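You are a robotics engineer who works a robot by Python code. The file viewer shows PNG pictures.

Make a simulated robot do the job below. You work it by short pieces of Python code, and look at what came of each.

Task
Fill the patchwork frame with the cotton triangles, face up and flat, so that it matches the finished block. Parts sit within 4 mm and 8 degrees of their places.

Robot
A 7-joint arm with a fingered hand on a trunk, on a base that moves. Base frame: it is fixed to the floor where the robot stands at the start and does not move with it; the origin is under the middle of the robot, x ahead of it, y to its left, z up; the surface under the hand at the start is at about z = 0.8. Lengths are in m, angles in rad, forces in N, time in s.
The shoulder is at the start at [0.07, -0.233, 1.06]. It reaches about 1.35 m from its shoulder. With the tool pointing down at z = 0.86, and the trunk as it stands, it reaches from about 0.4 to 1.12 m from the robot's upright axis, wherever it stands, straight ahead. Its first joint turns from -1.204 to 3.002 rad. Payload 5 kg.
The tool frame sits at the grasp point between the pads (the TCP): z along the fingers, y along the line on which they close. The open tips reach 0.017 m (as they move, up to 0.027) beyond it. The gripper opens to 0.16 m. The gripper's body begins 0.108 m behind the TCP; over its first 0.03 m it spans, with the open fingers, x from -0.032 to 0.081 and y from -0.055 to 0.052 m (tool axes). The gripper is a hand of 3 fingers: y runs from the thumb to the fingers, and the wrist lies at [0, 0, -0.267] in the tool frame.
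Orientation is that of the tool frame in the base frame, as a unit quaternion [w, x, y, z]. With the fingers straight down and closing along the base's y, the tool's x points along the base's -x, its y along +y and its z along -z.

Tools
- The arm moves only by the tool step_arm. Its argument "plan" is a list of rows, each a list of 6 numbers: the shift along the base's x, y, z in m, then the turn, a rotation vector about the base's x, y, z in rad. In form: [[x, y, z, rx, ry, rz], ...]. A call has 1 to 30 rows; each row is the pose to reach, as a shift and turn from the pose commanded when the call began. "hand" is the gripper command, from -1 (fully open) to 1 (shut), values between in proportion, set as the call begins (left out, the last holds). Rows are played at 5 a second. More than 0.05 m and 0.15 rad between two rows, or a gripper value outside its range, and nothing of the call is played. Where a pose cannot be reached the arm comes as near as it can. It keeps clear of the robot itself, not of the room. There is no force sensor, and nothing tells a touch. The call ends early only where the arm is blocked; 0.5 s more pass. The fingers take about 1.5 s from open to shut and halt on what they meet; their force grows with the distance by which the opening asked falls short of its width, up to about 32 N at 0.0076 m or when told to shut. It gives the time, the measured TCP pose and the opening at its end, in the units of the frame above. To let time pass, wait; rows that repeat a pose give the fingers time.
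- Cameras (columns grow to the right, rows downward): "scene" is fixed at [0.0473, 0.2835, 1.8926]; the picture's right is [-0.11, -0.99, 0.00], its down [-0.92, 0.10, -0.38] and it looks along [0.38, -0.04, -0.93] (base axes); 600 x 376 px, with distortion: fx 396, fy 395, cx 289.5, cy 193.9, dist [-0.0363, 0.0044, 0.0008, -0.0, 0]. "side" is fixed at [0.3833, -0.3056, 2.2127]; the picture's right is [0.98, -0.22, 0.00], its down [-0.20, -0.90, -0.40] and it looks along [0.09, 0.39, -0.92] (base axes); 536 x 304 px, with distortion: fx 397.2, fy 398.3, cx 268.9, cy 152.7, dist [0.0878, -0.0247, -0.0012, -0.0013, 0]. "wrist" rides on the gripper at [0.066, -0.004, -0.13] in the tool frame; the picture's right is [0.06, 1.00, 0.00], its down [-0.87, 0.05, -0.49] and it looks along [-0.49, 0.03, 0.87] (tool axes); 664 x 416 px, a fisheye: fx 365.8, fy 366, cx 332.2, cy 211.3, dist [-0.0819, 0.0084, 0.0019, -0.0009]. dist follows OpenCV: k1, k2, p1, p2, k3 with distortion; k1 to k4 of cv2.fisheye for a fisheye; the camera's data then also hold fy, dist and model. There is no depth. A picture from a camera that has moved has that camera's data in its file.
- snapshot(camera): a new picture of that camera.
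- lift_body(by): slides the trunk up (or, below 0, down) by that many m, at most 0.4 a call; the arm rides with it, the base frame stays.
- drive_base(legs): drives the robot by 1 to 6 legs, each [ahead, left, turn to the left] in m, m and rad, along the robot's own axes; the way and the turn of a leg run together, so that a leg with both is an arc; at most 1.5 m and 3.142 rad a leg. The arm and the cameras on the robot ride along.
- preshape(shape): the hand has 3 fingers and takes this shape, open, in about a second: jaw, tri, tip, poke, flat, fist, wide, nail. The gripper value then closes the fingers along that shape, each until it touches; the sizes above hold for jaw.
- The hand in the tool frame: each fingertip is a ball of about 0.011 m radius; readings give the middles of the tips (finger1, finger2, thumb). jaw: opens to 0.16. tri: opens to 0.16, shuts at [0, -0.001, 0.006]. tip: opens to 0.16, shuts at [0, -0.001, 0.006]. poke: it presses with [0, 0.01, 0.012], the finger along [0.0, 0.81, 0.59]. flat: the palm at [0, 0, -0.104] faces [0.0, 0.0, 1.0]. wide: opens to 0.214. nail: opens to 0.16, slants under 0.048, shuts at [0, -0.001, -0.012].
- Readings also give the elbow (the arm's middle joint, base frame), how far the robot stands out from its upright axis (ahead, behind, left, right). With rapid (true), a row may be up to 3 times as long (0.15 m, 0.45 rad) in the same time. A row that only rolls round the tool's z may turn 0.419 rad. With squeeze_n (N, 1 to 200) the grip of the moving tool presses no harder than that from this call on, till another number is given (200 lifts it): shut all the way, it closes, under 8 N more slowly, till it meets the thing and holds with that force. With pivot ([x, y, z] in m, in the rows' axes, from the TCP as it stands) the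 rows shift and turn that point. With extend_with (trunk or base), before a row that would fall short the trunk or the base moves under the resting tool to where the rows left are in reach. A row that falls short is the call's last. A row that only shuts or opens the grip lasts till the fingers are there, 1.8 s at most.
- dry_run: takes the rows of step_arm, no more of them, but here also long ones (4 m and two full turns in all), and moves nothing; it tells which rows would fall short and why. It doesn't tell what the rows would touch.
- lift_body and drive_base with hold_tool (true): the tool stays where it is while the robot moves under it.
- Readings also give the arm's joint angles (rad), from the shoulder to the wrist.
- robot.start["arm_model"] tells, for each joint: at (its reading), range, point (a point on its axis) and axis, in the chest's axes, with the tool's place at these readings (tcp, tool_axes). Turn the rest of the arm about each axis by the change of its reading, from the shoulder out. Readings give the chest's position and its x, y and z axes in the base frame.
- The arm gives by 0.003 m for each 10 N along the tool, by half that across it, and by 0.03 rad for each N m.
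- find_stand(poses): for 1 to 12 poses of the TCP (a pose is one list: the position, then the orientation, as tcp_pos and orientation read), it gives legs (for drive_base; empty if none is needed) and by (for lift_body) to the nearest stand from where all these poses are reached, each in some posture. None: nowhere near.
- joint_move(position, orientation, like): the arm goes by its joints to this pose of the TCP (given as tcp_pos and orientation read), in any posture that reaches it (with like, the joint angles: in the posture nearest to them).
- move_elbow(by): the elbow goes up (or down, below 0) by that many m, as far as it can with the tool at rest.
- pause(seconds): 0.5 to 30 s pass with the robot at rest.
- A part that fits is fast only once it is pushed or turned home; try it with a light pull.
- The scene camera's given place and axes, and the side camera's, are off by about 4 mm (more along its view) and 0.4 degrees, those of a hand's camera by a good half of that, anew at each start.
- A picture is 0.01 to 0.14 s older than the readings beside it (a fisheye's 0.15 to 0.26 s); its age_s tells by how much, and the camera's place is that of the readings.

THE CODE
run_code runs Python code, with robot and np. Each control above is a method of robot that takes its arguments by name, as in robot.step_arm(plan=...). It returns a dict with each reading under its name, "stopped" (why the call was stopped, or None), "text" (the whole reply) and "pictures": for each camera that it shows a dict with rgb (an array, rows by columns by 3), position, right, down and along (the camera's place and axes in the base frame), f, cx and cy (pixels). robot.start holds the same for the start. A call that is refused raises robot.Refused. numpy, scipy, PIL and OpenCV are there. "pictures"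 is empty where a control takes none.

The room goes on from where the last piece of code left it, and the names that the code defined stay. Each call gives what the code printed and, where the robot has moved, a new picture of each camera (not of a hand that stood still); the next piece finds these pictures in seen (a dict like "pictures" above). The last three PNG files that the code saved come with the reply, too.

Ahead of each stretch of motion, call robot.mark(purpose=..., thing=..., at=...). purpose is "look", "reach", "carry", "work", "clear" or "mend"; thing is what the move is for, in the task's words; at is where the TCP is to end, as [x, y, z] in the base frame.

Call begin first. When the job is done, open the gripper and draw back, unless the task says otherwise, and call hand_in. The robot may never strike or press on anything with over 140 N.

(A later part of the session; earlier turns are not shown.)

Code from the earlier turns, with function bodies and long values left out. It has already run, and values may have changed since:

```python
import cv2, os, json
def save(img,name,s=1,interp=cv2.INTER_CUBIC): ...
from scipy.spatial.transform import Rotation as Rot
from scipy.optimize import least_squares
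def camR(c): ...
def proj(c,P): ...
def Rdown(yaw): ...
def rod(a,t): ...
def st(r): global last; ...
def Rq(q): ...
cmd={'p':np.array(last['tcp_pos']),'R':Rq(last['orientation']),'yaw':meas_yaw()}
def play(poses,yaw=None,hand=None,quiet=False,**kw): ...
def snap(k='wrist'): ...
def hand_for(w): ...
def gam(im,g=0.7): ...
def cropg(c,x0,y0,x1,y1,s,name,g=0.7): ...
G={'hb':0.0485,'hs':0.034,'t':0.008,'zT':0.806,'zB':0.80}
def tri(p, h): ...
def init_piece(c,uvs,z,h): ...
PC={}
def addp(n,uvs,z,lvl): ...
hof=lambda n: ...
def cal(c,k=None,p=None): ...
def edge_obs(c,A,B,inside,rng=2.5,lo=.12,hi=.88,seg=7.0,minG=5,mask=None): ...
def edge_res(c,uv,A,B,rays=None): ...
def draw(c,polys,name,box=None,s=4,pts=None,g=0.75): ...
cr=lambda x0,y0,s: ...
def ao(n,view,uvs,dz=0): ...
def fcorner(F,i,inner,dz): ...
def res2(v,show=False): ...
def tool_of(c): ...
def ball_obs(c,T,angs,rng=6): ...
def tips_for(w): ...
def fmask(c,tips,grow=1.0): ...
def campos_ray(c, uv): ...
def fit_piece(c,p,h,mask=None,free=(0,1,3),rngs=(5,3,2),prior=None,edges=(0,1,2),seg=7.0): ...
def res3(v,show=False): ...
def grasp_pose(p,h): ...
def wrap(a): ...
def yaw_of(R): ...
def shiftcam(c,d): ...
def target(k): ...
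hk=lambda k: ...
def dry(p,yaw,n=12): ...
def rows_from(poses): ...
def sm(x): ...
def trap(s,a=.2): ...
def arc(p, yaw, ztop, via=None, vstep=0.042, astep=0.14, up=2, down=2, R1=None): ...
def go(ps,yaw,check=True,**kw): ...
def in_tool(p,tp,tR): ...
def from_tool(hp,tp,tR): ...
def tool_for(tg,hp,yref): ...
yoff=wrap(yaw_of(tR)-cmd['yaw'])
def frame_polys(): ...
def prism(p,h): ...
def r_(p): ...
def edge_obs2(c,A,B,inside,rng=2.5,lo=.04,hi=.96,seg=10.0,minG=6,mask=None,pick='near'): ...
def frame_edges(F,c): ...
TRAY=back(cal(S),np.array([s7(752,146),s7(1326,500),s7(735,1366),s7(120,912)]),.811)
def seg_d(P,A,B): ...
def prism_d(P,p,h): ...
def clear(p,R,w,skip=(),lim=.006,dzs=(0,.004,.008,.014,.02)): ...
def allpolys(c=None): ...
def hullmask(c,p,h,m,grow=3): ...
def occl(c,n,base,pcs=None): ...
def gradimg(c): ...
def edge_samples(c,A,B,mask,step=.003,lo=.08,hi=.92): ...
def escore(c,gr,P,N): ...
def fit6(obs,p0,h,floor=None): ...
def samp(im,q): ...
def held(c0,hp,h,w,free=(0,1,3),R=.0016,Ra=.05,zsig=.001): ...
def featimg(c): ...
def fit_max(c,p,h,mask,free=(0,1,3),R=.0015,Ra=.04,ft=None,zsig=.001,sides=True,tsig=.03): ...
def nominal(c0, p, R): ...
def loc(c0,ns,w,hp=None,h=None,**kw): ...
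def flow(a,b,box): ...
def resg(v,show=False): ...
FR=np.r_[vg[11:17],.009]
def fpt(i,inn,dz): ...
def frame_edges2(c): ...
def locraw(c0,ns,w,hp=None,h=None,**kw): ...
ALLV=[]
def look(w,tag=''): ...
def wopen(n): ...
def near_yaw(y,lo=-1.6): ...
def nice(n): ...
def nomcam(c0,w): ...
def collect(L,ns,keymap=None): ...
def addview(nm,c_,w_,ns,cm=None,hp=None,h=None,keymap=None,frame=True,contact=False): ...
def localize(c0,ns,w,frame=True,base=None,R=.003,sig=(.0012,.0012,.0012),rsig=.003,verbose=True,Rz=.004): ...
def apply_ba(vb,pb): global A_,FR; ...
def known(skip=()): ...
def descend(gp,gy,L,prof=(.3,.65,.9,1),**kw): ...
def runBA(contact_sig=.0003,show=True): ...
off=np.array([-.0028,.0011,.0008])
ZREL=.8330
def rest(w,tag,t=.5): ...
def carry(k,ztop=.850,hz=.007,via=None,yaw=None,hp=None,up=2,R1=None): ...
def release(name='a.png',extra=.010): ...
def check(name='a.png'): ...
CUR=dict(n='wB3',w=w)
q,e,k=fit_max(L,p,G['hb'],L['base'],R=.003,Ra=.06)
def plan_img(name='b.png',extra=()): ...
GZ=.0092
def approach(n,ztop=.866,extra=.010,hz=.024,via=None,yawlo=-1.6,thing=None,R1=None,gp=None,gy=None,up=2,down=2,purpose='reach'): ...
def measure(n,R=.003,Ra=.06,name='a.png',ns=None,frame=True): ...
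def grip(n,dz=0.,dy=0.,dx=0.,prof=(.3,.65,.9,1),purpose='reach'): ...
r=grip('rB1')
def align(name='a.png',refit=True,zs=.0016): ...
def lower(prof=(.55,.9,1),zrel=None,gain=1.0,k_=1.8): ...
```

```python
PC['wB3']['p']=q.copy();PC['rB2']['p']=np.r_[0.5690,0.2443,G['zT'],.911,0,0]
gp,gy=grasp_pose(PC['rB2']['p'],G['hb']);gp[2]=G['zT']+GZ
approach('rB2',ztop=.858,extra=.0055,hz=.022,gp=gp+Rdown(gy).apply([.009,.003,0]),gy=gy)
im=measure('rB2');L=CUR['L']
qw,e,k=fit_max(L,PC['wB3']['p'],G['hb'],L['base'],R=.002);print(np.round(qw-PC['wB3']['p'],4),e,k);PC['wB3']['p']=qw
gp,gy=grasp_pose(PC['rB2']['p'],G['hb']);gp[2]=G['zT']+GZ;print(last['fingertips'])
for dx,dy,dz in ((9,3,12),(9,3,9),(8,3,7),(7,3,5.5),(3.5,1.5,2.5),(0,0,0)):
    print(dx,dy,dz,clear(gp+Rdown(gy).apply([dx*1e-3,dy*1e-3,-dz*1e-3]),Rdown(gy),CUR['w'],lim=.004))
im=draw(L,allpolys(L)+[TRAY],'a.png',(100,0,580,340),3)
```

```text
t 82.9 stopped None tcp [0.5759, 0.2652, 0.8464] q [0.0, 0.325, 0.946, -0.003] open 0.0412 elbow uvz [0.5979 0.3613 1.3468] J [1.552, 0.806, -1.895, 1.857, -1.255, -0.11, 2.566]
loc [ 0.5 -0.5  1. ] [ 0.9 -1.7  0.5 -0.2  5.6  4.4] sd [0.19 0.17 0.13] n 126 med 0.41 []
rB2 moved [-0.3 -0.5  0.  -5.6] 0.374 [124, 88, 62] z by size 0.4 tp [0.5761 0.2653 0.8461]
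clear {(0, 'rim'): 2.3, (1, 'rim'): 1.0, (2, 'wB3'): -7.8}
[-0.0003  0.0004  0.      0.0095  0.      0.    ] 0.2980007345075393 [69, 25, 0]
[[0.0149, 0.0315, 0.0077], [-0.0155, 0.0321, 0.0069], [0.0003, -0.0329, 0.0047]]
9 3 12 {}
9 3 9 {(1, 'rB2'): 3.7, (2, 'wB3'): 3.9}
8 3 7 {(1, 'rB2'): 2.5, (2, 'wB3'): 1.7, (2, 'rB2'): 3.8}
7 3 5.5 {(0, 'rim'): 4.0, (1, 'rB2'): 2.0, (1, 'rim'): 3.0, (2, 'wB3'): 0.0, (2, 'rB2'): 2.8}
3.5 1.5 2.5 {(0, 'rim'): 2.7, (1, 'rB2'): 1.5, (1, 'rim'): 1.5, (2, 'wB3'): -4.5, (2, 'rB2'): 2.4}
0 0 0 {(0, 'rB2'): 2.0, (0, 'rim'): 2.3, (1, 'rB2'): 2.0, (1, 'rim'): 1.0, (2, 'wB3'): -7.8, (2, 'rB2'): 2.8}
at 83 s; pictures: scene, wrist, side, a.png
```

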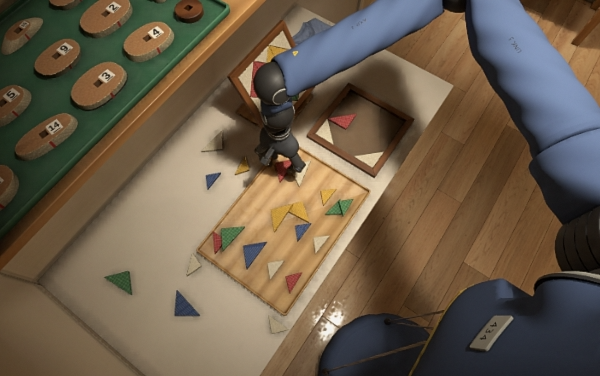

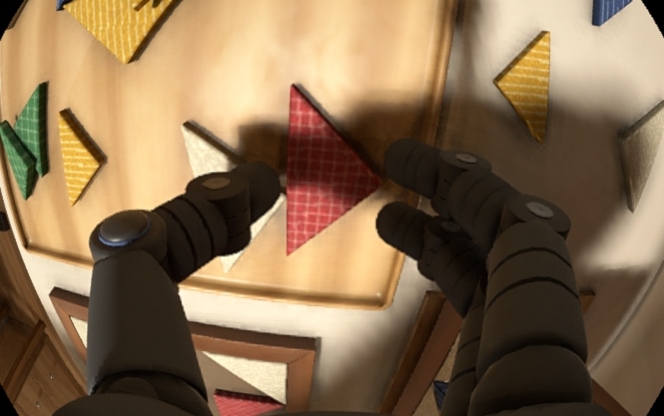

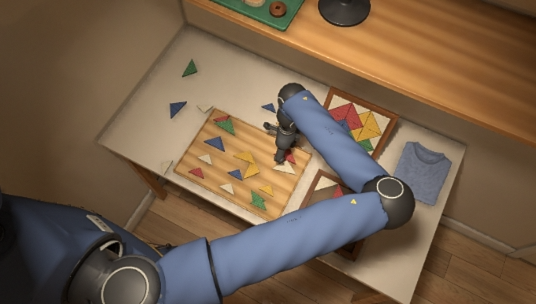

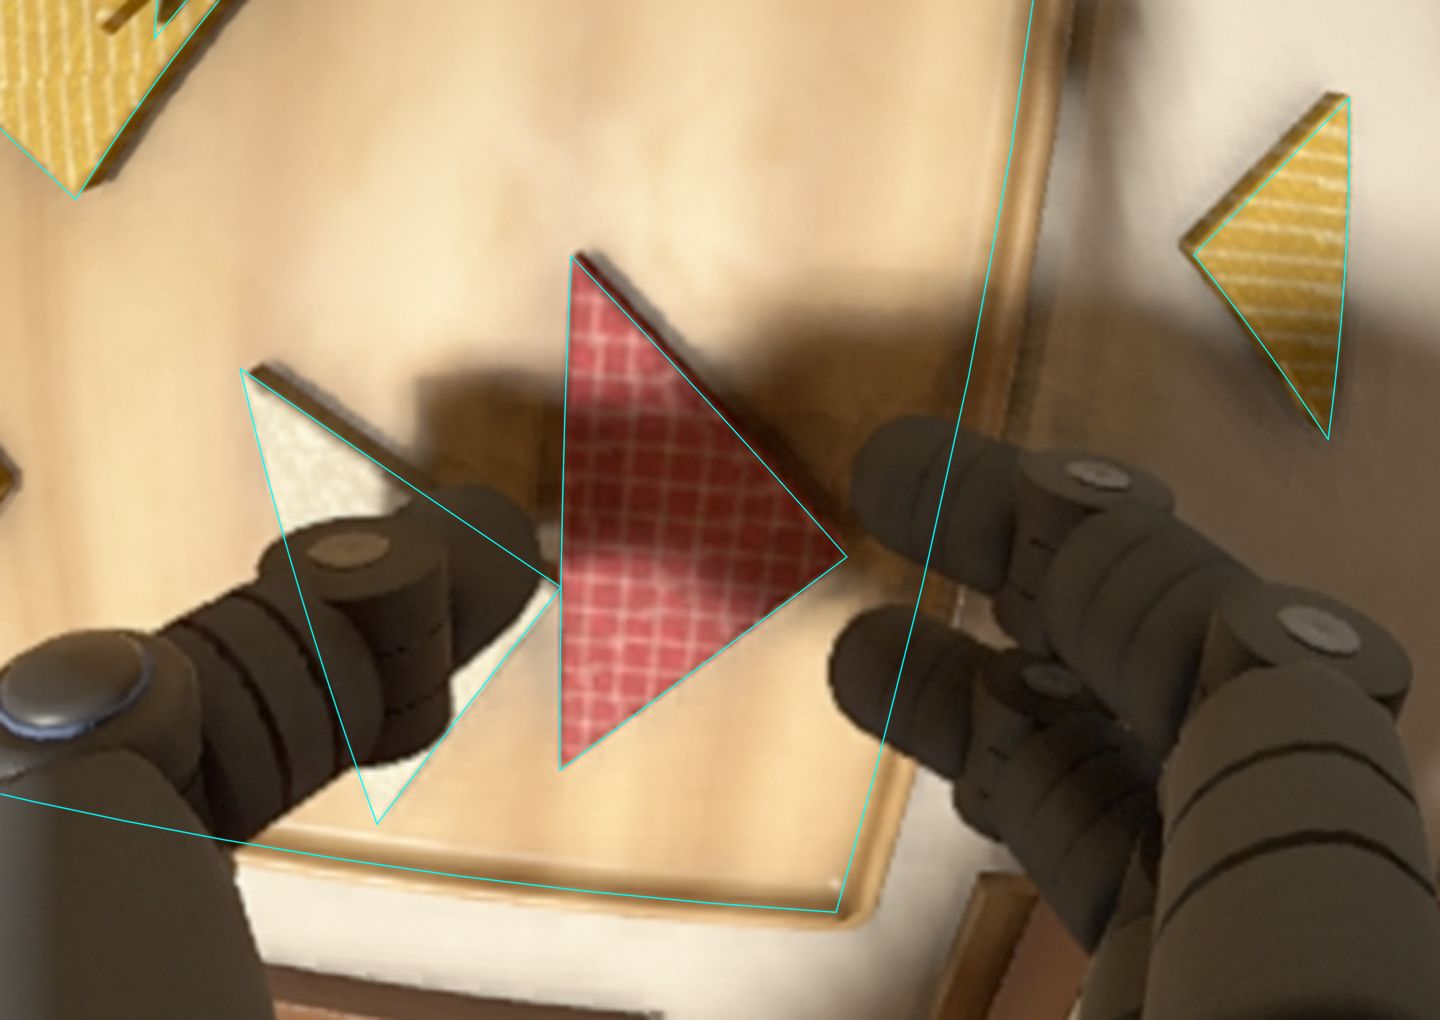

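```python
TRAY0=TRAY.copy()
TRAY[0,:2]+=np.array([.659,.752])*.004
def skew(gp,gy,dx,dy,dz,da,cy=.013):
    R0=Rdown(gy);R1=Rdown(gy+da);C=gp+R0.apply([0,cy,0]);return C-R1.apply([0,cy,0])+R0.apply([dx*1e-3,dy*1e-3,-dz*1e-3]),gy+da
WAY=[(5,2,13,-.10),(4.5,2,7,-.13),(4,1.5,3,-.14),(2.5,1,1,-.09),(1,.3,.2,-.03),(0,0,0,0)]
for a in WAY:
    p_,y_=skew(gp,gy,*a);print(a,np.round(Rdown(gy).inv().apply(p_+Rdown(y_).apply(tips_for(CUR['w'])[2])-gp)*1e3,1),clear(p_,Rdown(y_),CUR['w'],lim=.004))
```

```text
(5, 2, 13, -0.1) [  9.6 -30.7  -8. ] {}
(4.5, 2, 7, -0.13) [ 10.5 -30.6  -2. ] {(1, 'rB2'): 3.9, (2, 'wB3'): 2.8}
(4, 1.5, 3, -0.14) [ 10.4 -31.    2. ] {(0, 'rim'): 3.9, (1, 'rB2'): 1.5, (2, 'wB3'): -0.2, (2, 'rB2'): 2.2}
(2.5, 1, 1, -0.09) [  6.6 -31.8   4. ] {(0, 'rim'): 3.6, (1, 'rB2'): 1.4, (2, 'wB3'): -4.2, (2, 'rB2'): 2.0}
(1, 0.3, 0.2, -0.03) [  2.4 -32.6   4.8] {(0, 'rB2'): 2.9, (1, 'rB2'): 1.7, (2, 'wB3'): -7.2, (2, 'rB2'): 2.6}
(0, 0, 0, 0) [  0.  -32.9   5. ] {(0, 'rB2'): 2.0, (1, 'rB2'): 2.0, (1, 'rim'): 3.9, (2, 'wB3'): -7.8, (2, 'rB2'): 2.8}
at 83 s; pictures: none, as the robot has not moved
```

```python
def through(poses,L,**kw):
    dp=cmd['p']-L['tp'];dy=wrap(cmd['yaw']-yaw_of(L['tR']));y0=cmd['yaw']
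    ys=[y0+wrap(y_+dy-y0) for _,y_ in poses]
    return play([(p_+dp,Rdown(y_)) for (p_,_),y_ in zip(poses,ys)],ys[-1],**kw)
def shut(n,dz=0):
    r=play([(cmd['p'],cmd['R'])]*2,hand=1,squeeze_n=1);print(r['fingertips'])
    CUR['hp']=np.array([0,-(hof(n)/2-.0044),.0094+dz,0]);return r
robot.mark(purpose='reach',thing=nice('rB2'),at=gp.tolist())
through([skew(gp,gy,*a) for a in WAY],L)
r=shut('rB2');cg=look(r['opening'],'grip');cropg(cg,130,20,530,320,3,'b.png')
if .029<r['opening']<.037:
    im=carry('rBa',ztop=.856,yaw=np.radians(184))
```

```text
t 84.9 stopped None tcp [0.5801, 0.2589, 0.8233] q [0.001, 0.329, 0.944, 0.0] open 0.0417 elbow uvz [0.6034 0.3583 1.3372] J [1.522, 0.813, -1.908, 1.843, -1.22, -0.138, 2.552]
t 85.8 stopped None tcp [0.5802, 0.2591, 0.8235] q [-0.001, 0.329, 0.944, 0.0] open 0.032 elbow uvz [0.6034 0.3583 1.3372] J [1.522, 0.813, -1.908, 1.843, -1.22, -0.136, 2.552]
[[0.0156, 0.0247, 0.0062], [-0.0151, 0.0277, 0.0058], [0.0001, -0.029, 0.0049]]
t 92.7 stopped None tcp [0.6941, 0.0784, 0.8409] q [0.0, 0.999, 0.036, -0.001] open 0.0327 elbow uvz [0.7174 0.2134 1.3882] J [1.689, 1.138, -2.115, 1.892, -1.14, -0.089, -1.625]
held [  1.1 -18.3   8.2   7.7] 0.357 z free [  1.2 -18.3   7.8   7.7] 0.36 apex x 1.5
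loc [ 0.5 -0.5  0. ] [ 0.7 -0.7 -0.2 -0.5  0.7 -4.1] sd [0.19 0.16 0.16] n 176 med 0.18 []
err xy [ 1.93 -1.86] yaw 3.6 tp [0.6946 0.0783 0.8398]
at 93 s; pictures: scene, wrist, side, b.png, a.png
```

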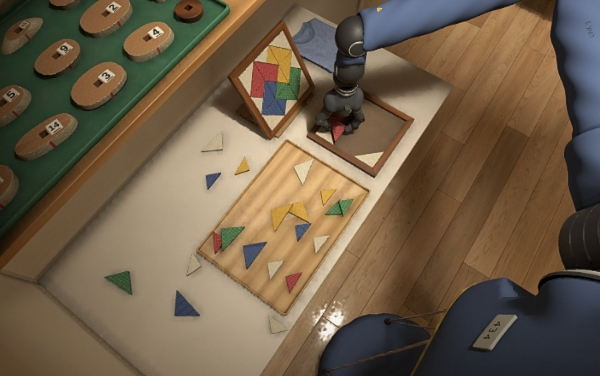

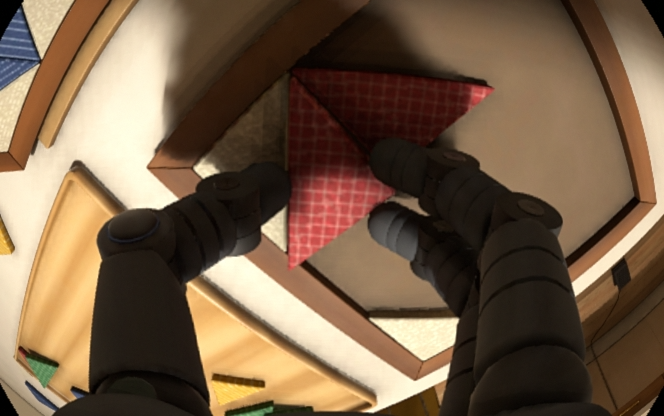

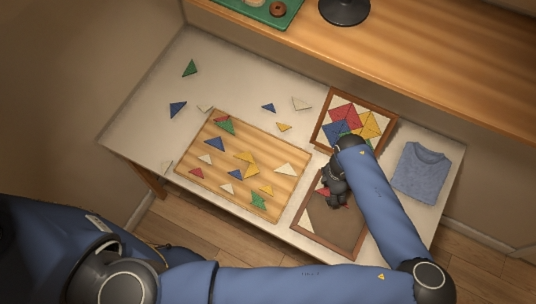

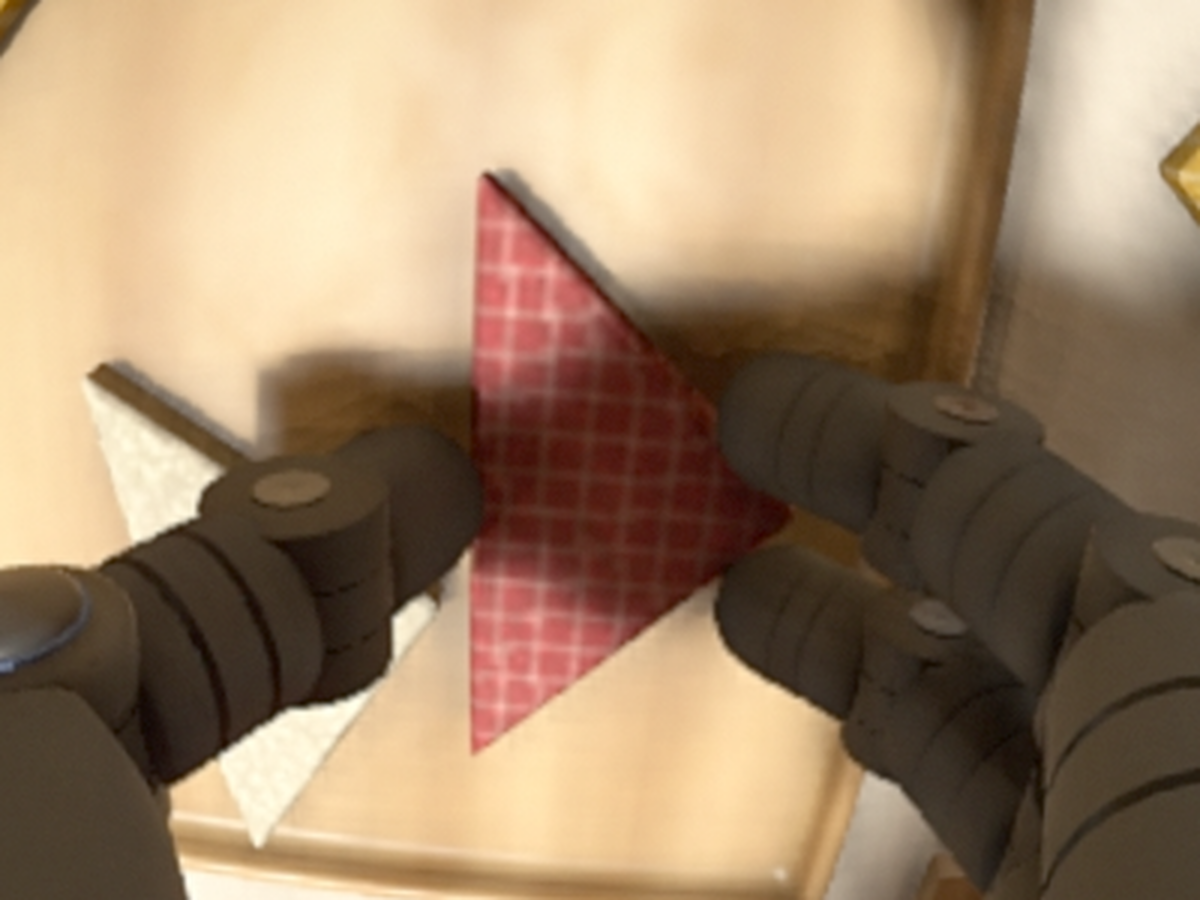

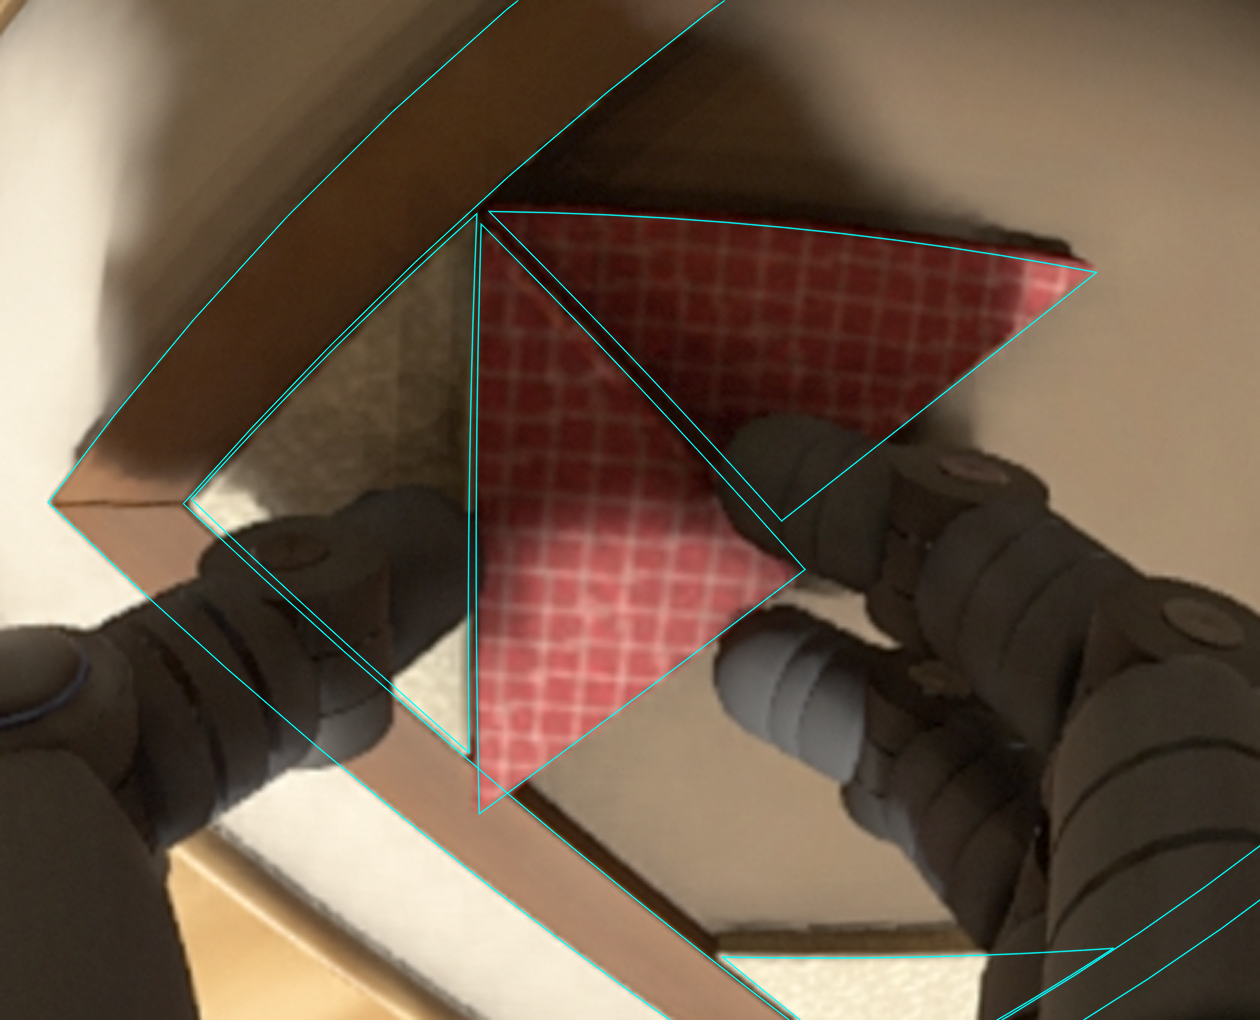

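```python
from scipy.ndimage import map_coordinates
TS=.00035;TEX={}
def tgrid(h,m=.0012):
    a=np.arange(-.002,h+.002,TS);b=np.arange(-h-.002,h+.002,TS);A,B=np.meshgrid(a,b,indexing='ij')
    return np.dstack([A,B,0*A]),(A>m)&((h-A-np.abs(B))/np.sqrt(2)>m)
def pR(p):
    R=rod(np.array([0,0,1.]),p[3])
    if len(p)>4 and (p[4] or p[5]): R=R@Rot.from_rotvec([p[4],p[5],0]).as_matrix()
    return R
def rect(c,p,h,mask,s1=1.0,s2=6):
    Gd,ins=tgrid(h);uv=proj(c,Gd@pR(p).T+p[:3]).astype(np.float32)
    if 'lg' not in c: c['lg']=np.log(c['rgb'].astype(np.float32).mean(2)+12)
    I=cv2.remap(c['lg'],uv[...,0],uv[...,1],cv2.INTER_CUBIC);M=(cv2.remap((mask>0).astype(np.float32),uv[...,0],uv[...,1],cv2.INTER_LINEAR,borderValue=1)<.01)&ins
    Mf=M.astype(np.float32);bl=lambda X,s:cv2.GaussianBlur(X*Mf,(0,0),s)/(cv2.GaussianBlur(Mf,(0,0),s)+1e-4)
    H=bl(I,s1)-bl(I,s2*.6);H=H/np.sqrt(bl(H*H,9)+.008**2)
    return H*Mf,M
def mk_tex(n,c,p,mask): TEX[n]=rect(c,p,hof(n),mask)
def tex_fit(n,c,p,mask,free=(0,1,2,3),R=.002,it=4):
    T,MT=TEX[n];h=hof(n);p=np.array(p,float);Gd,_=tgrid(h);free=list(free)
    H,M=rect(c,p,h,mask);k=int(R/TS);best=(-9,0,0)
    for i in range(-k,k+1):
        for j in range(-k,k+1):
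            s=(np.roll(T,(i,j),(0,1))*H).sum()/M.sum()-.004*(i*i+j*j)*.25
            if s>best[0]: best=(s,i,j)
    p[:3]+=pR(p)[:,:2]@np.array(best[1:])*TS*[1,1,0]
    scl=np.array([1e-3,1e-3,2e-3,.02,.04,.04])
    for _ in range(it):
        H,M=rect(c,p,h,mask);MM=cv2.erode((M&MT).astype(np.uint8),np.ones((3,3)))>0;P=Gd[MM];t=T[MM];Rp=pR(p);nrm=Rp[:,2];cp=c['position']
        def res(x):
            q=p.copy();q[free]+=x*scl[free];W=P@pR(q).T+q[:3];D=W-cp;W=cp+D*(((p[:3]-cp)@nrm)/(D@nrm))[:,None];Q=(W-p[:3])@Rp
            return map_coordinates(H,[(Q[:,0]+.002)/TS,(Q[:,1]+h+.002)/TS],order=1)-t
        oo=least_squares(res,np.zeros(len(free)),loss='soft_l1',f_scale=.7,diff_step=None,x_scale=1,jac=lambda x:np.stack([(res(x+e*.1)-res(x-e*.1))/.2 for e in np.eye(len(free))],1),max_nfev=12)
        p[free]+=oo.x*scl[free]
    H,M=rect(c,p,h,mask);MM=M&MT
    return p,round(float(np.corrcoef(H[MM],T[MM])[0,1]),2),int(MM.sum())
def held_tex(n,c0,hp,w,free=(0,1,2,3)):
    tp,tR=tool_of(c0);cc=cal(c0);yw=yaw_of(tR);R0=Rdown(yw).as_matrix();Q=R0@tR.T
    c2=dict(cc);c2['right'],c2['down'],c2['along']=camR(cc)@Q.T;c2['position']=tp+Q@(cc['position']-tp)
    m=fmask(c0,tips_for(w),1.03);p,cc_,k=tex_fit(n,c2,from_tool(hp,tp,R0),m,free=free)
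    return np.r_[in_tool(p,tp,R0),p[4:]],cc_,k
print(CUR['hov']['tag'],type(CUR['L']['base']),CUR['L']['base'].dtype,CUR['L']['base'].mean())
Lh=L   # the hover localisation for rB2
ph=CUR['hov']['PC']['rB2']['p'];ph,e,k=fit_max(Lh,ph,G['hb'],Lh['base']);mk_tex('rB2',Lh,ph,Lh['base'])
for c_ in (cg,CUR['pic']):
    for fr in ((0,1,2,3),(0,1,2,3,4,5)):
        o=held_tex('rB2',c_,np.array([0,-.019,.009,0]),.032,fr);print(np.round(o[0]*1e3,1),o[1:])
    print('edges',np.round(held(c_,np.array([0,-.019,.009,0]),G['hb'],.032,free=(0,1,2,3),zsig=.004)[0]*1e3,1))
save(np.clip(TEX['rB2'][0]*50+128,0,255).astype(np.uint8)[...,None].repeat(3,2),'a.png',3)
```

```text
hover <class 'numpy.ndarray'> uint8 0.3680418790546803
[ -0.5 -19.2   9.   -1.3   0.    0. ] (0.91, 15648)
[ -0.6 -19.2   9.4  -1.3  -6.6   0.3] (0.91, 15665)
edges [ -0.5 -19.3   9.   -3.3   0.    0. ]
[ -1.  -18.8  10.   -1.8   0.    0. ] (0.92, 15663)
[ -0.7 -18.8   9.3  -2.5  10.2   8.5] (0.92, 15650)
edges [  1.2 -18.3   7.8   7.2   0.    0. ]
at 93 s; pictures: a.png
```

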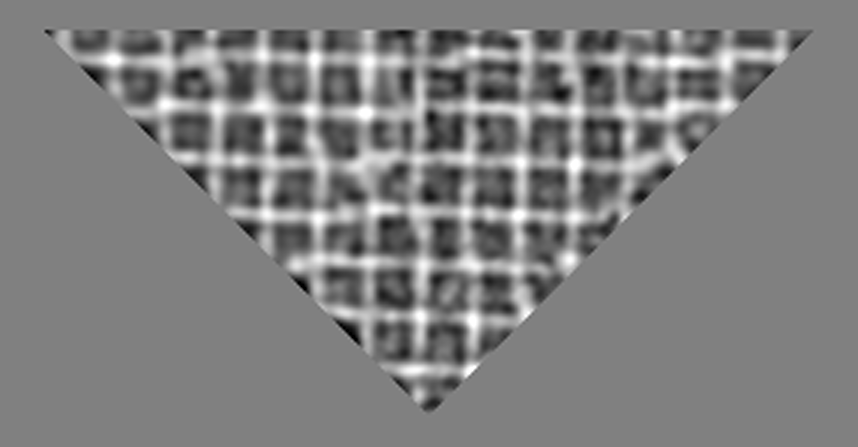

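```python
def tex_fit(n,c,p,mask,free=(0,1,2,3),R=.002,it=4,sig=(.004,.004,.0008,.1,.015,.015)):
    T,MT=TEX[n];h=hof(n);p=np.array(p,float);pp=p.copy();Gd,_=tgrid(h);free=list(free);sig=np.array(sig)
    H,M=rect(c,p,h,mask)
    if (M&MT).sum()<800: return p,0.,int((M&MT).sum())
    k=int(R/TS);best=(-9,0,0)
    for i in range(-k,k+1):
        for j in range(-k,k+1):
            s=(np.roll(T,(i,j),(0,1))*H).sum()/M.sum()-.001*(i*i+j*j)
            if s>best[0]: best=(s,i,j)
    p[:3]+=pR(p)[:,:2]@np.array(best[1:])*TS*[1,1,0]
    scl=np.array([1e-3,1e-3,2e-3,.02,.04,.04])
    for _ in range(it):
        H,M=rect(c,p,h,mask);MM=cv2.erode((M&MT).astype(np.uint8),np.ones((3,3)))>0;P=Gd[MM];t=T[MM];Rp=pR(p);nrm=Rp[:,2];cp=c['position']
        if len(P)<300: return p,0.,len(P)
        def res(x):
            q=p.copy();q[free]+=x*scl[free];W=P@pR(q).T+q[:3];D=W-cp;W=cp+D*(((p[:3]-cp)@nrm)/(D@nrm))[:,None];Q=(W-p[:3])@Rp
            return np.r_[map_coordinates(H,[(Q[:,0]+.002)/TS,(Q[:,1]+h+.002)/TS],order=1)-t,np.repeat(((q-pp)/sig)[free],64)*2/8]
        oo=least_squares(res,np.zeros(len(free)),loss='soft_l1',f_scale=.7,x_scale=1,jac=lambda x:np.stack([(res(x+e*.1)-res(x-e*.1))/.2 for e in np.eye(len(free))],1),max_nfev=12)
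        p[free]+=oo.x*scl[free]
    H,M=rect(c,p,h,mask);MM=M&MT
    return p,round(float(np.corrcoef(H[MM],T[MM])[0,1]),2),int(MM.sum())
def sdist(P,X):
    # signed distance of points P to triangle X (ccw or cw)
    c_=X.mean(0);o=[];dd=[]
    for i in range(3):
        A,B=X[i],X[(i+1)%3];e=B-A;n_=np.array([e[1],-e[0]])/np.linalg.norm(e);n_*=np.sign((A-c_)@n_);o.append((P-A)@n_)
        t=np.clip((P-A)@e/(e@e),0,1);dd.append(np.linalg.norm(P-A-t[:,None]*e,axis=1))
    o=np.max(o,0);return np.where(o>0,np.min(dd,0),o)
def gaps(p,h,pcs):
    X=tri(np.r_[p[:4],0,0],h)[:,:2];out={}
    Rz=rod(np.array([0,0,1.]),-FR[2])[:2,:2];F=(X-FR[:2])@Rz.T;out['rim']=(FR[4]/2-np.abs(F)).ravel()
    for m,q in pcs.items():
        Y=tri(np.r_[q[:4],0,0],hof(m))[:,:2];out[m]=np.r_[sdist(X,Y),sdist(Y,X)]
    return out
def gapstr(p,h,pcs): return {(PC[k]['in'] if k in PC else k):np.round(np.sort(v)[:2]*1e3,1).tolist() for k,v in gaps(p,h,pcs).items() if v.min()<.0045}
def best_target(k,h,pcs,want=.0015,wd=.25):
    tg=target(k);d=lambda a:np.array([np.cos(a),np.sin(a)])*h/3
    def mkp(x):
        q=tg.copy();q[3]+=x[2]*.025;q[:2]+=x[:2]*1e-3+d(tg[3])-d(q[3]);return q
    def res(x):
        g=gaps(mkp(x),h,pcs);g['rim']=g['rim']+.0003;g=np.concatenate(list(g.values()));return np.r_[np.maximum(0,want-g)*1e3,x*wd]
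    return mkp(least_squares(res,np.zeros(3)+1e-3,diff_step=None,jac='3-point').x)
def near_placed(k,n): 
    tg=target(k);c_=tri(tg,G['hb'] if k[1]=='B' or k in('wFL','wFR','wNL','wNR') else G['hs']).mean(0)
    return [m for m,v_ in PC.items() if v_.get('in') and m!=n and np.linalg.norm(tri(v_['p'],hof(m)).mean(0)[:2]-c_[:2])<.115]
def neighbours(L,ms,verbose=True):
    out={};s=''
    for m in ms:
        p=PC[m]['p'];out[m]=p
        if m in TEX:
            q,cc_,k=tex_fit(m,L,p,L['base'],free=(0,1,3),R=.0011,it=2);dd=(tri(q,hof(m))-tri(p,hof(m))).mean(0)
            s+=f" {PC[m]['in']}:{np.round(dd[:2]*1e3,1)},{round((q[3]-p[3])*1e3)},cc{cc_},n{k};"
            if cc_>.45 and k>3000: out[m]=q
    if verbose: print('nb',s)
    return out
def align(name='a.png',refit=True):
    n,k,w=CUR['n'],CUR['k'],CUR['wh'];c=CUR['pic'];h=hof(n)
    if refit:
        h0=np.r_[CUR['hp'][:2],CUR.get('z0',.0095),CUR['hp'][3]]
        he,e,_=held(c,h0,h,w);ht,cc_,cn=held_tex(n,c,h0,w,(0,1,2,3,4,5))
        print('held tex',np.round(ht*1e3,1),cc_,cn,'edges',np.round(he[:4]*1e3,1),e)
        CUR['hp']=ht[:4] if cc_>.35 else he[:4];CUR['tilt']=ht[4:]
    hp=CUR['hp'];L=loc(c,known((n,)),w,hp,h);CUR['L']=L;pw=from_tool(hp,L['tp'],L['tR']);CUR['pw']=pw
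    nb=neighbours(L,near_placed(k,n));CUR['nb']=nb;tg=best_target(k,h,nb,want=CUR.get('want',.0015));CUR['tg']=tg;d=tg-target(k)
    err=pw-tg-CUR.get('bias',0);err[3]=wrap(err[3]);CUR['err']=err
    print('aim off nominal',np.round(d[[0,1,3]]*1e3,1),gapstr(tg,h,nb))
    print('err xy',np.round(err[:2]*1e3,2),'yaw',round(err[3]*1e3,1),'tp',np.round(L['tp'],4),'gaps now',gapstr(pw,h,nb))
    if name: return draw(L,frame_polys()+[tri(nb.get(m,v_['p']),hof(m)) for m,v_ in PC.items() if v_.get('in') and m!=n]+[tri(pw,h)],name,(130,0,550,340),3)
def lower(prof=(.55,.9,1),zrel=None,gain=1.0,k_=1.8,name=None):
    n,k=CUR['n'],CUR['k'];L=CUR['L'];tg=CUR['tg']+CUR.get('bias',0);tpos,ty=tool_for(tg,CUR['hp'],cmd['yaw']);tpos[2]=zrel or ZREL
    d=(tpos-L['tp'])*gain;dy=wrap(ty-yaw_of(L['tR']));p0=cmd['p'].copy();y0=cmd['yaw']
    robot.mark(purpose='carry',thing=nice(n),at=tpos.tolist())
    ps=[(p0+d*np.array([min(1,s*k_)]*2+[s]),Rdown(y0+dy*min(1,s*k_))) for s in prof];play(ps,y0+dy)
    CUR['pic']=rest(CUR['wh'],'low');align(name)
    h=hof(n);X=tri(CUR['pw'],h)[:,:2]-tri(CUR['tg']+CUR.get('bias',0),h)[:,:2];CUR['worst']=np.linalg.norm(X,axis=1).max();CUR['mingap']=min(v.min() for v in gaps(CUR['pw'],h,CUR['nb']).values())
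    print('worst corner mm',round(CUR['worst']*1e3,2),'min gap',round(CUR['mingap']*1e3,2));return CUR['worst']
def check(name='a.png'):
    n,k=CUR['n'],CUR['k'];h=hof(n);tg=target(k);L=loc(CUR['pic'],known((n,)),CUR['w']);p0=np.r_[CUR['pw'][:2],G['zF'],CUR['pw'][3],0,0]
    pe,e,cn=fit_max(L,p0,h,L['base'],R=.0016,sides=False);p,cc_,_=tex_fit(n,L,p0,L['base'],free=(0,1,3),R=.003)
    p6,c6,_=tex_fit(n,L,p if cc_>.35 else pe,L['base'],free=(0,1,2,3,4,5),R=.0004,sig=(.004,.004,.004,.1,.1,.1),it=6)
    print('tex',cc_,'edges-tex',np.round((pe-p)[[0,1,3]]*1e3,1),round(e,2),'corner heights',np.round((tri(p6,h)[:,2]-G['zF'])*1e3,1),c6)
    if cc_<=.35: p=pe
    nb=neighbours(L,near_placed(k,n));d=p-tg;s=p-CUR['pw'];tR=L['tR']
    print('placed',k,'err',np.round(d[:2]*1e3,2),round(wrap(d[3])*1e3,1),'slide in tool axes',np.round((tR.T@np.r_[s[:2],0])[:2]*1e3,2),round(wrap(s[3])*1e3,1),'gaps',gapstr(p,h,nb));PC[n]['p']=p;CUR['Lr']=L
    if name: return draw(L,[tri(p,h)],name,(190,20,490,320),3.5)
def measure(n,R=.003,Ra=.06,name='a.png',ns=None,frame=True,free=(0,1,3)):
    L=loc(CUR['hov'],known((n,)) if ns is None else ns,CUR['w'],frame=frame,sig=(.002,.002,.002));m=occl(L,n,L['base']);ft=featimg(L)
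    p,e,k=fit_max(L,PC[n]['p'],hof(n),m,R=R,Ra=Ra,ft=ft,free=free);pz,ez,_=fit_max(L,p,hof(n),m,R=.0008,Ra=.01,ft=ft,free=(0,1,2,3),zsig=.003)
    print(n,'moved',np.round((p-PC[n]['p'])[:4]*1e3,1),round(e,3),k,'z by size',round((pz[2]-p[2])*1e3,1),'tp',np.round(L['tp'],4));PC[n]['p']=p;CUR['L']=L;mk_tex(n,L,p,m)
    gp,gy=grasp_pose(p,hof(n));gp[2]=p[2]+GZ;print('clear',clear(gp,Rdown(gy),CUR['w'],skip=(n,),lim=.003))
    return draw(L,allpolys(L)+[TRAY],name,(100,0,580,340),2.6)
# pattern of the first red one from its hover picture
for c_ in ALLV: print(c_['tag'],end=' ')
c_=[x for x in ALLV if x['tag']=='hover'][-2];cc0=nominal(c_,c_['cmd'][0]+off,Rot.from_euler('z',yoff)*c_['cmd'][1]);b_=fmask(cc0,tips_for(c_['w']),1.08)
Lo=cal(cc0);po,e,k=fit_max(Lo,c_['PC']['rB1']['p'],G['hb'],b_,R=.003,free=(0,1,2,3),zsig=.002);print(np.round(po,4),e);mk_tex('rB1',Lo,po,b_)
Lr=CUR['Lr'];q_=tex_fit('rB1',Lr,PC['rB1']['p'],Lr['base'],free=(0,1,3));print(np.round((q_[0]-PC['rB1']['p'])*1e3,2),q_[1:]);PC['rB1']['p']=q_[0]
CUR['hp']=np.array([0,-.019,.0095,0]);im=align()
```

```text
hover down closed lift rest down closed lift lift over low released hover rock mend mend hover over low released hover grip over [0.5688 0.2454 0.8249 0.9106 0.     0.    ] 0.36483813998727704
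[ 0.17  0.24  0.   11.19  0.    0.  ] (0.88, 16441)
held tex [ -0.8 -18.8   9.4  -2.4   8.6   6.8] 0.92 15764 edges [  0.6 -18.2   9.5   9.6] 0.349
loc [ 0.5 -0.5  0. ] [ 0.5 -0.6 -0.3 -1.1 -0.6 -3.5] sd [0.16 0.13 0.14] n 180 med 0.17 []
nb  rBb:[-0.1 -0.3],4,cc0.87,n14166;
aim off nominal [-1.1 -0.5 -1.8] {'rim': [1.6, 3.3], 'rBb': [1.4, 1.6], 'wFL': [1.4, 1.8]}
err xy [ 0.94 -0.87] yaw -4.1 tp [0.6944 0.0784 0.8397] gaps now {'rim': [2.7, 3.5], 'rBb': [-0.0, 1.0], 'wFL': [2.5, 2.6]}
at 93 s; pictures: a.png
```

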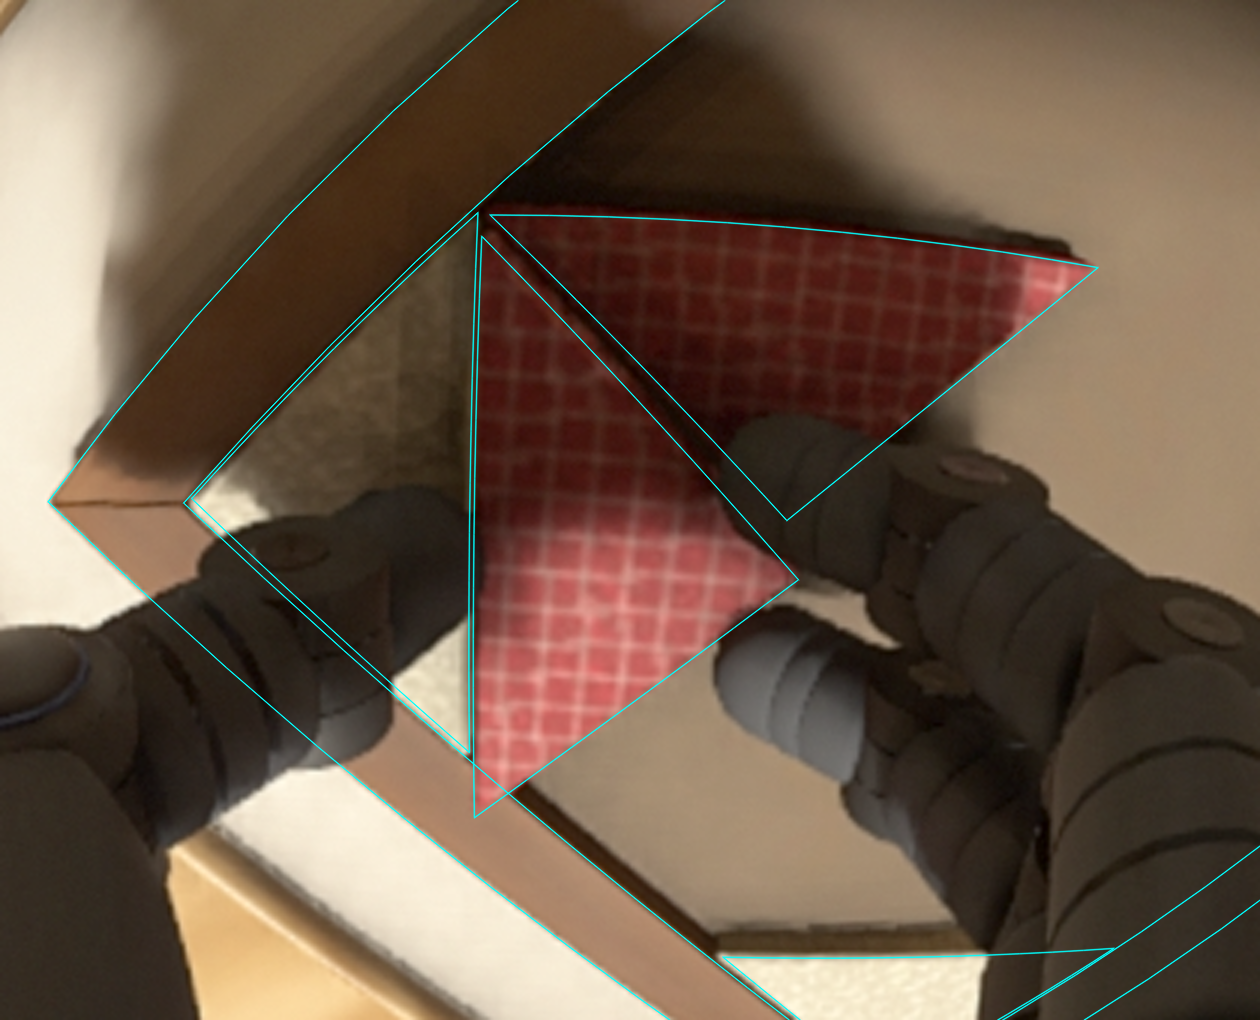

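```python
def rectimg(c,p,h,pad=.006,s=.0001,g=.6):
    a=np.arange(-pad,h+pad,s);b=np.arange(-h-pad,h+pad,s);A,B=np.meshgrid(a,b,indexing='ij');uv=proj(c,np.dstack([A,B,0*A])@pR(p).T+p[:3]).astype(np.float32)
    im=cv2.remap(gam(c['rgb'],g),uv[...,0],uv[...,1],cv2.INTER_CUBIC)
    P=np.array([[pad,pad],[pad+2*h,pad],[pad+h,pad+h]])/s
    for i in range(3):
        for t in np.arange(0,1,.04): cv2.line(im,tuple(np.round((P[i]+(P[(i+1)%3]-P[i])*t)*16).astype(int).tolist()),tuple(np.round((P[i]+(P[(i+1)%3]-P[i])*(t+.015))*16).astype(int).tolist()),(0,255,255),1,cv2.LINE_AA,4)
    return im
TEX['x']=TEX['rB2'];PC['x']=PC['rB2'];
try:
    T2=TEX['rB1'];TEX['rB1']=TEX['rB2'];o=tex_fit('rB1',Lr,PC['rB1']['p'],Lr['base'],free=(0,1,3),R=.003);print(np.round((o[0]-PC['rB1']['p'])*1e3,2),o[1:])
finally:
    TEX['rB1']=T2;TEX.pop('x');PC.pop('x')
save(np.vstack([rectimg(Lo,po,G['hb']),rectimg(Lr,PC['rB1']['p'],G['hb'])]),'a.png')
save(np.vstack([rectimg(CUR['L'],CUR['nb']['rB1'],G['hb'],g=.5),rectimg(Lh,ph,G['hb'])]),'b.png')
```

```text
[ 0.06  0.05  0.   -2.39  0.    0.  ] (0.81, 16512)
at 93 s; pictures: a.png, b.png
```

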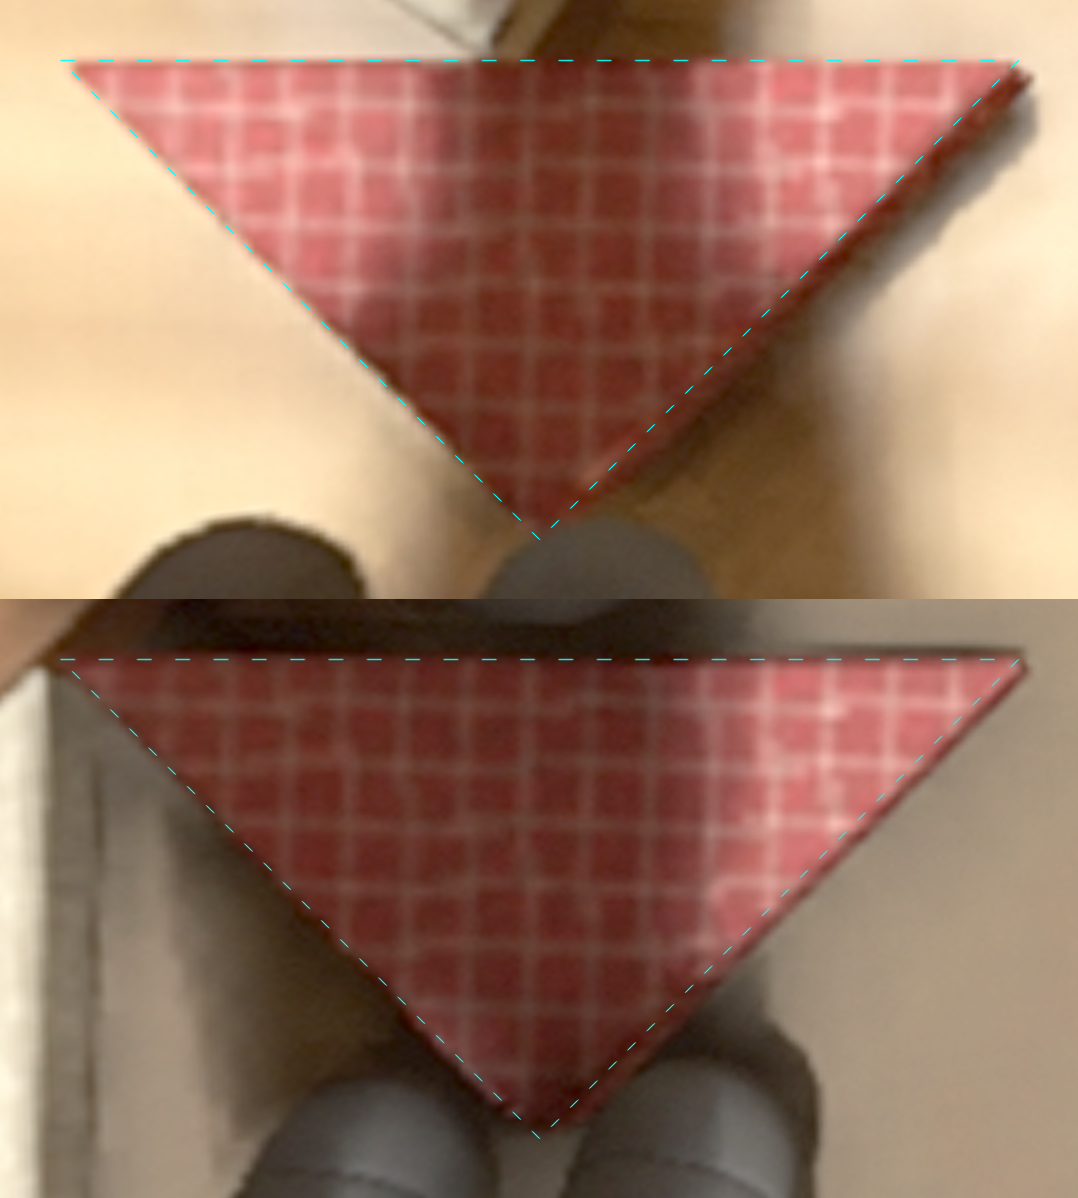

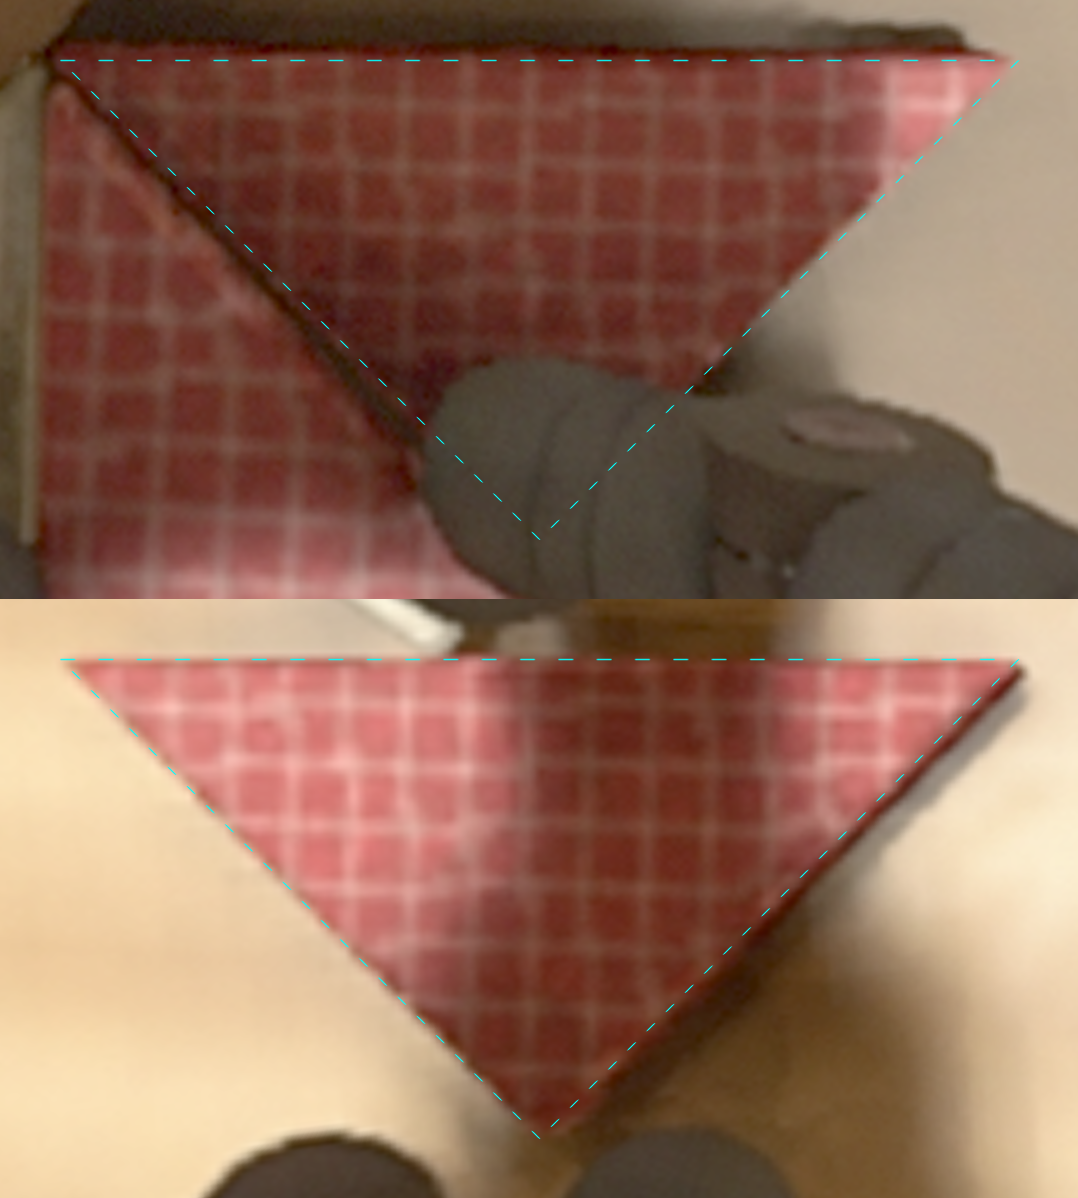

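```python
lower(name='a.png')
```

```text
t 94.0 stopped None tcp [0.6945, 0.0791, 0.8352] q [0.0, 0.999, 0.04, -0.002] open 0.0328 elbow uvz [0.7138 0.2171 1.3852] J [1.679, 1.131, -2.117, 1.885, -1.129, -0.093, -1.634]
held tex [ -0.8 -18.7   9.4  -2.4   9.1   9.2] 0.92 15783 edges [ -0.7 -19.    9.5 -10.2] 0.359
loc [0. 0. 0.] [-0.1  0.2 -0.6 -1.2 -1.2  1.3] sd [0.09 0.1  0.14] n 191 med 0.17 []
nb  rBb:[-0.3 -0.2],1,cc0.86,n13796;
aim off nominal [-1.2 -0.5 -1.4] {'rim': [1.5, 3.3], 'rBb': [1.4, 1.7], 'wFL': [1.4, 1.9]}
err xy [-0.61  0.68] yaw 4.4 tp [0.6929 0.0801 0.8327] gaps now {'rim': [0.8, 3.1], 'rBb': [2.4, 2.5], 'wFL': [0.5, 1.4]}
worst corner mm 1.09 min gap 0.46
at 95 s; pictures: scene, wrist, side, a.png
```

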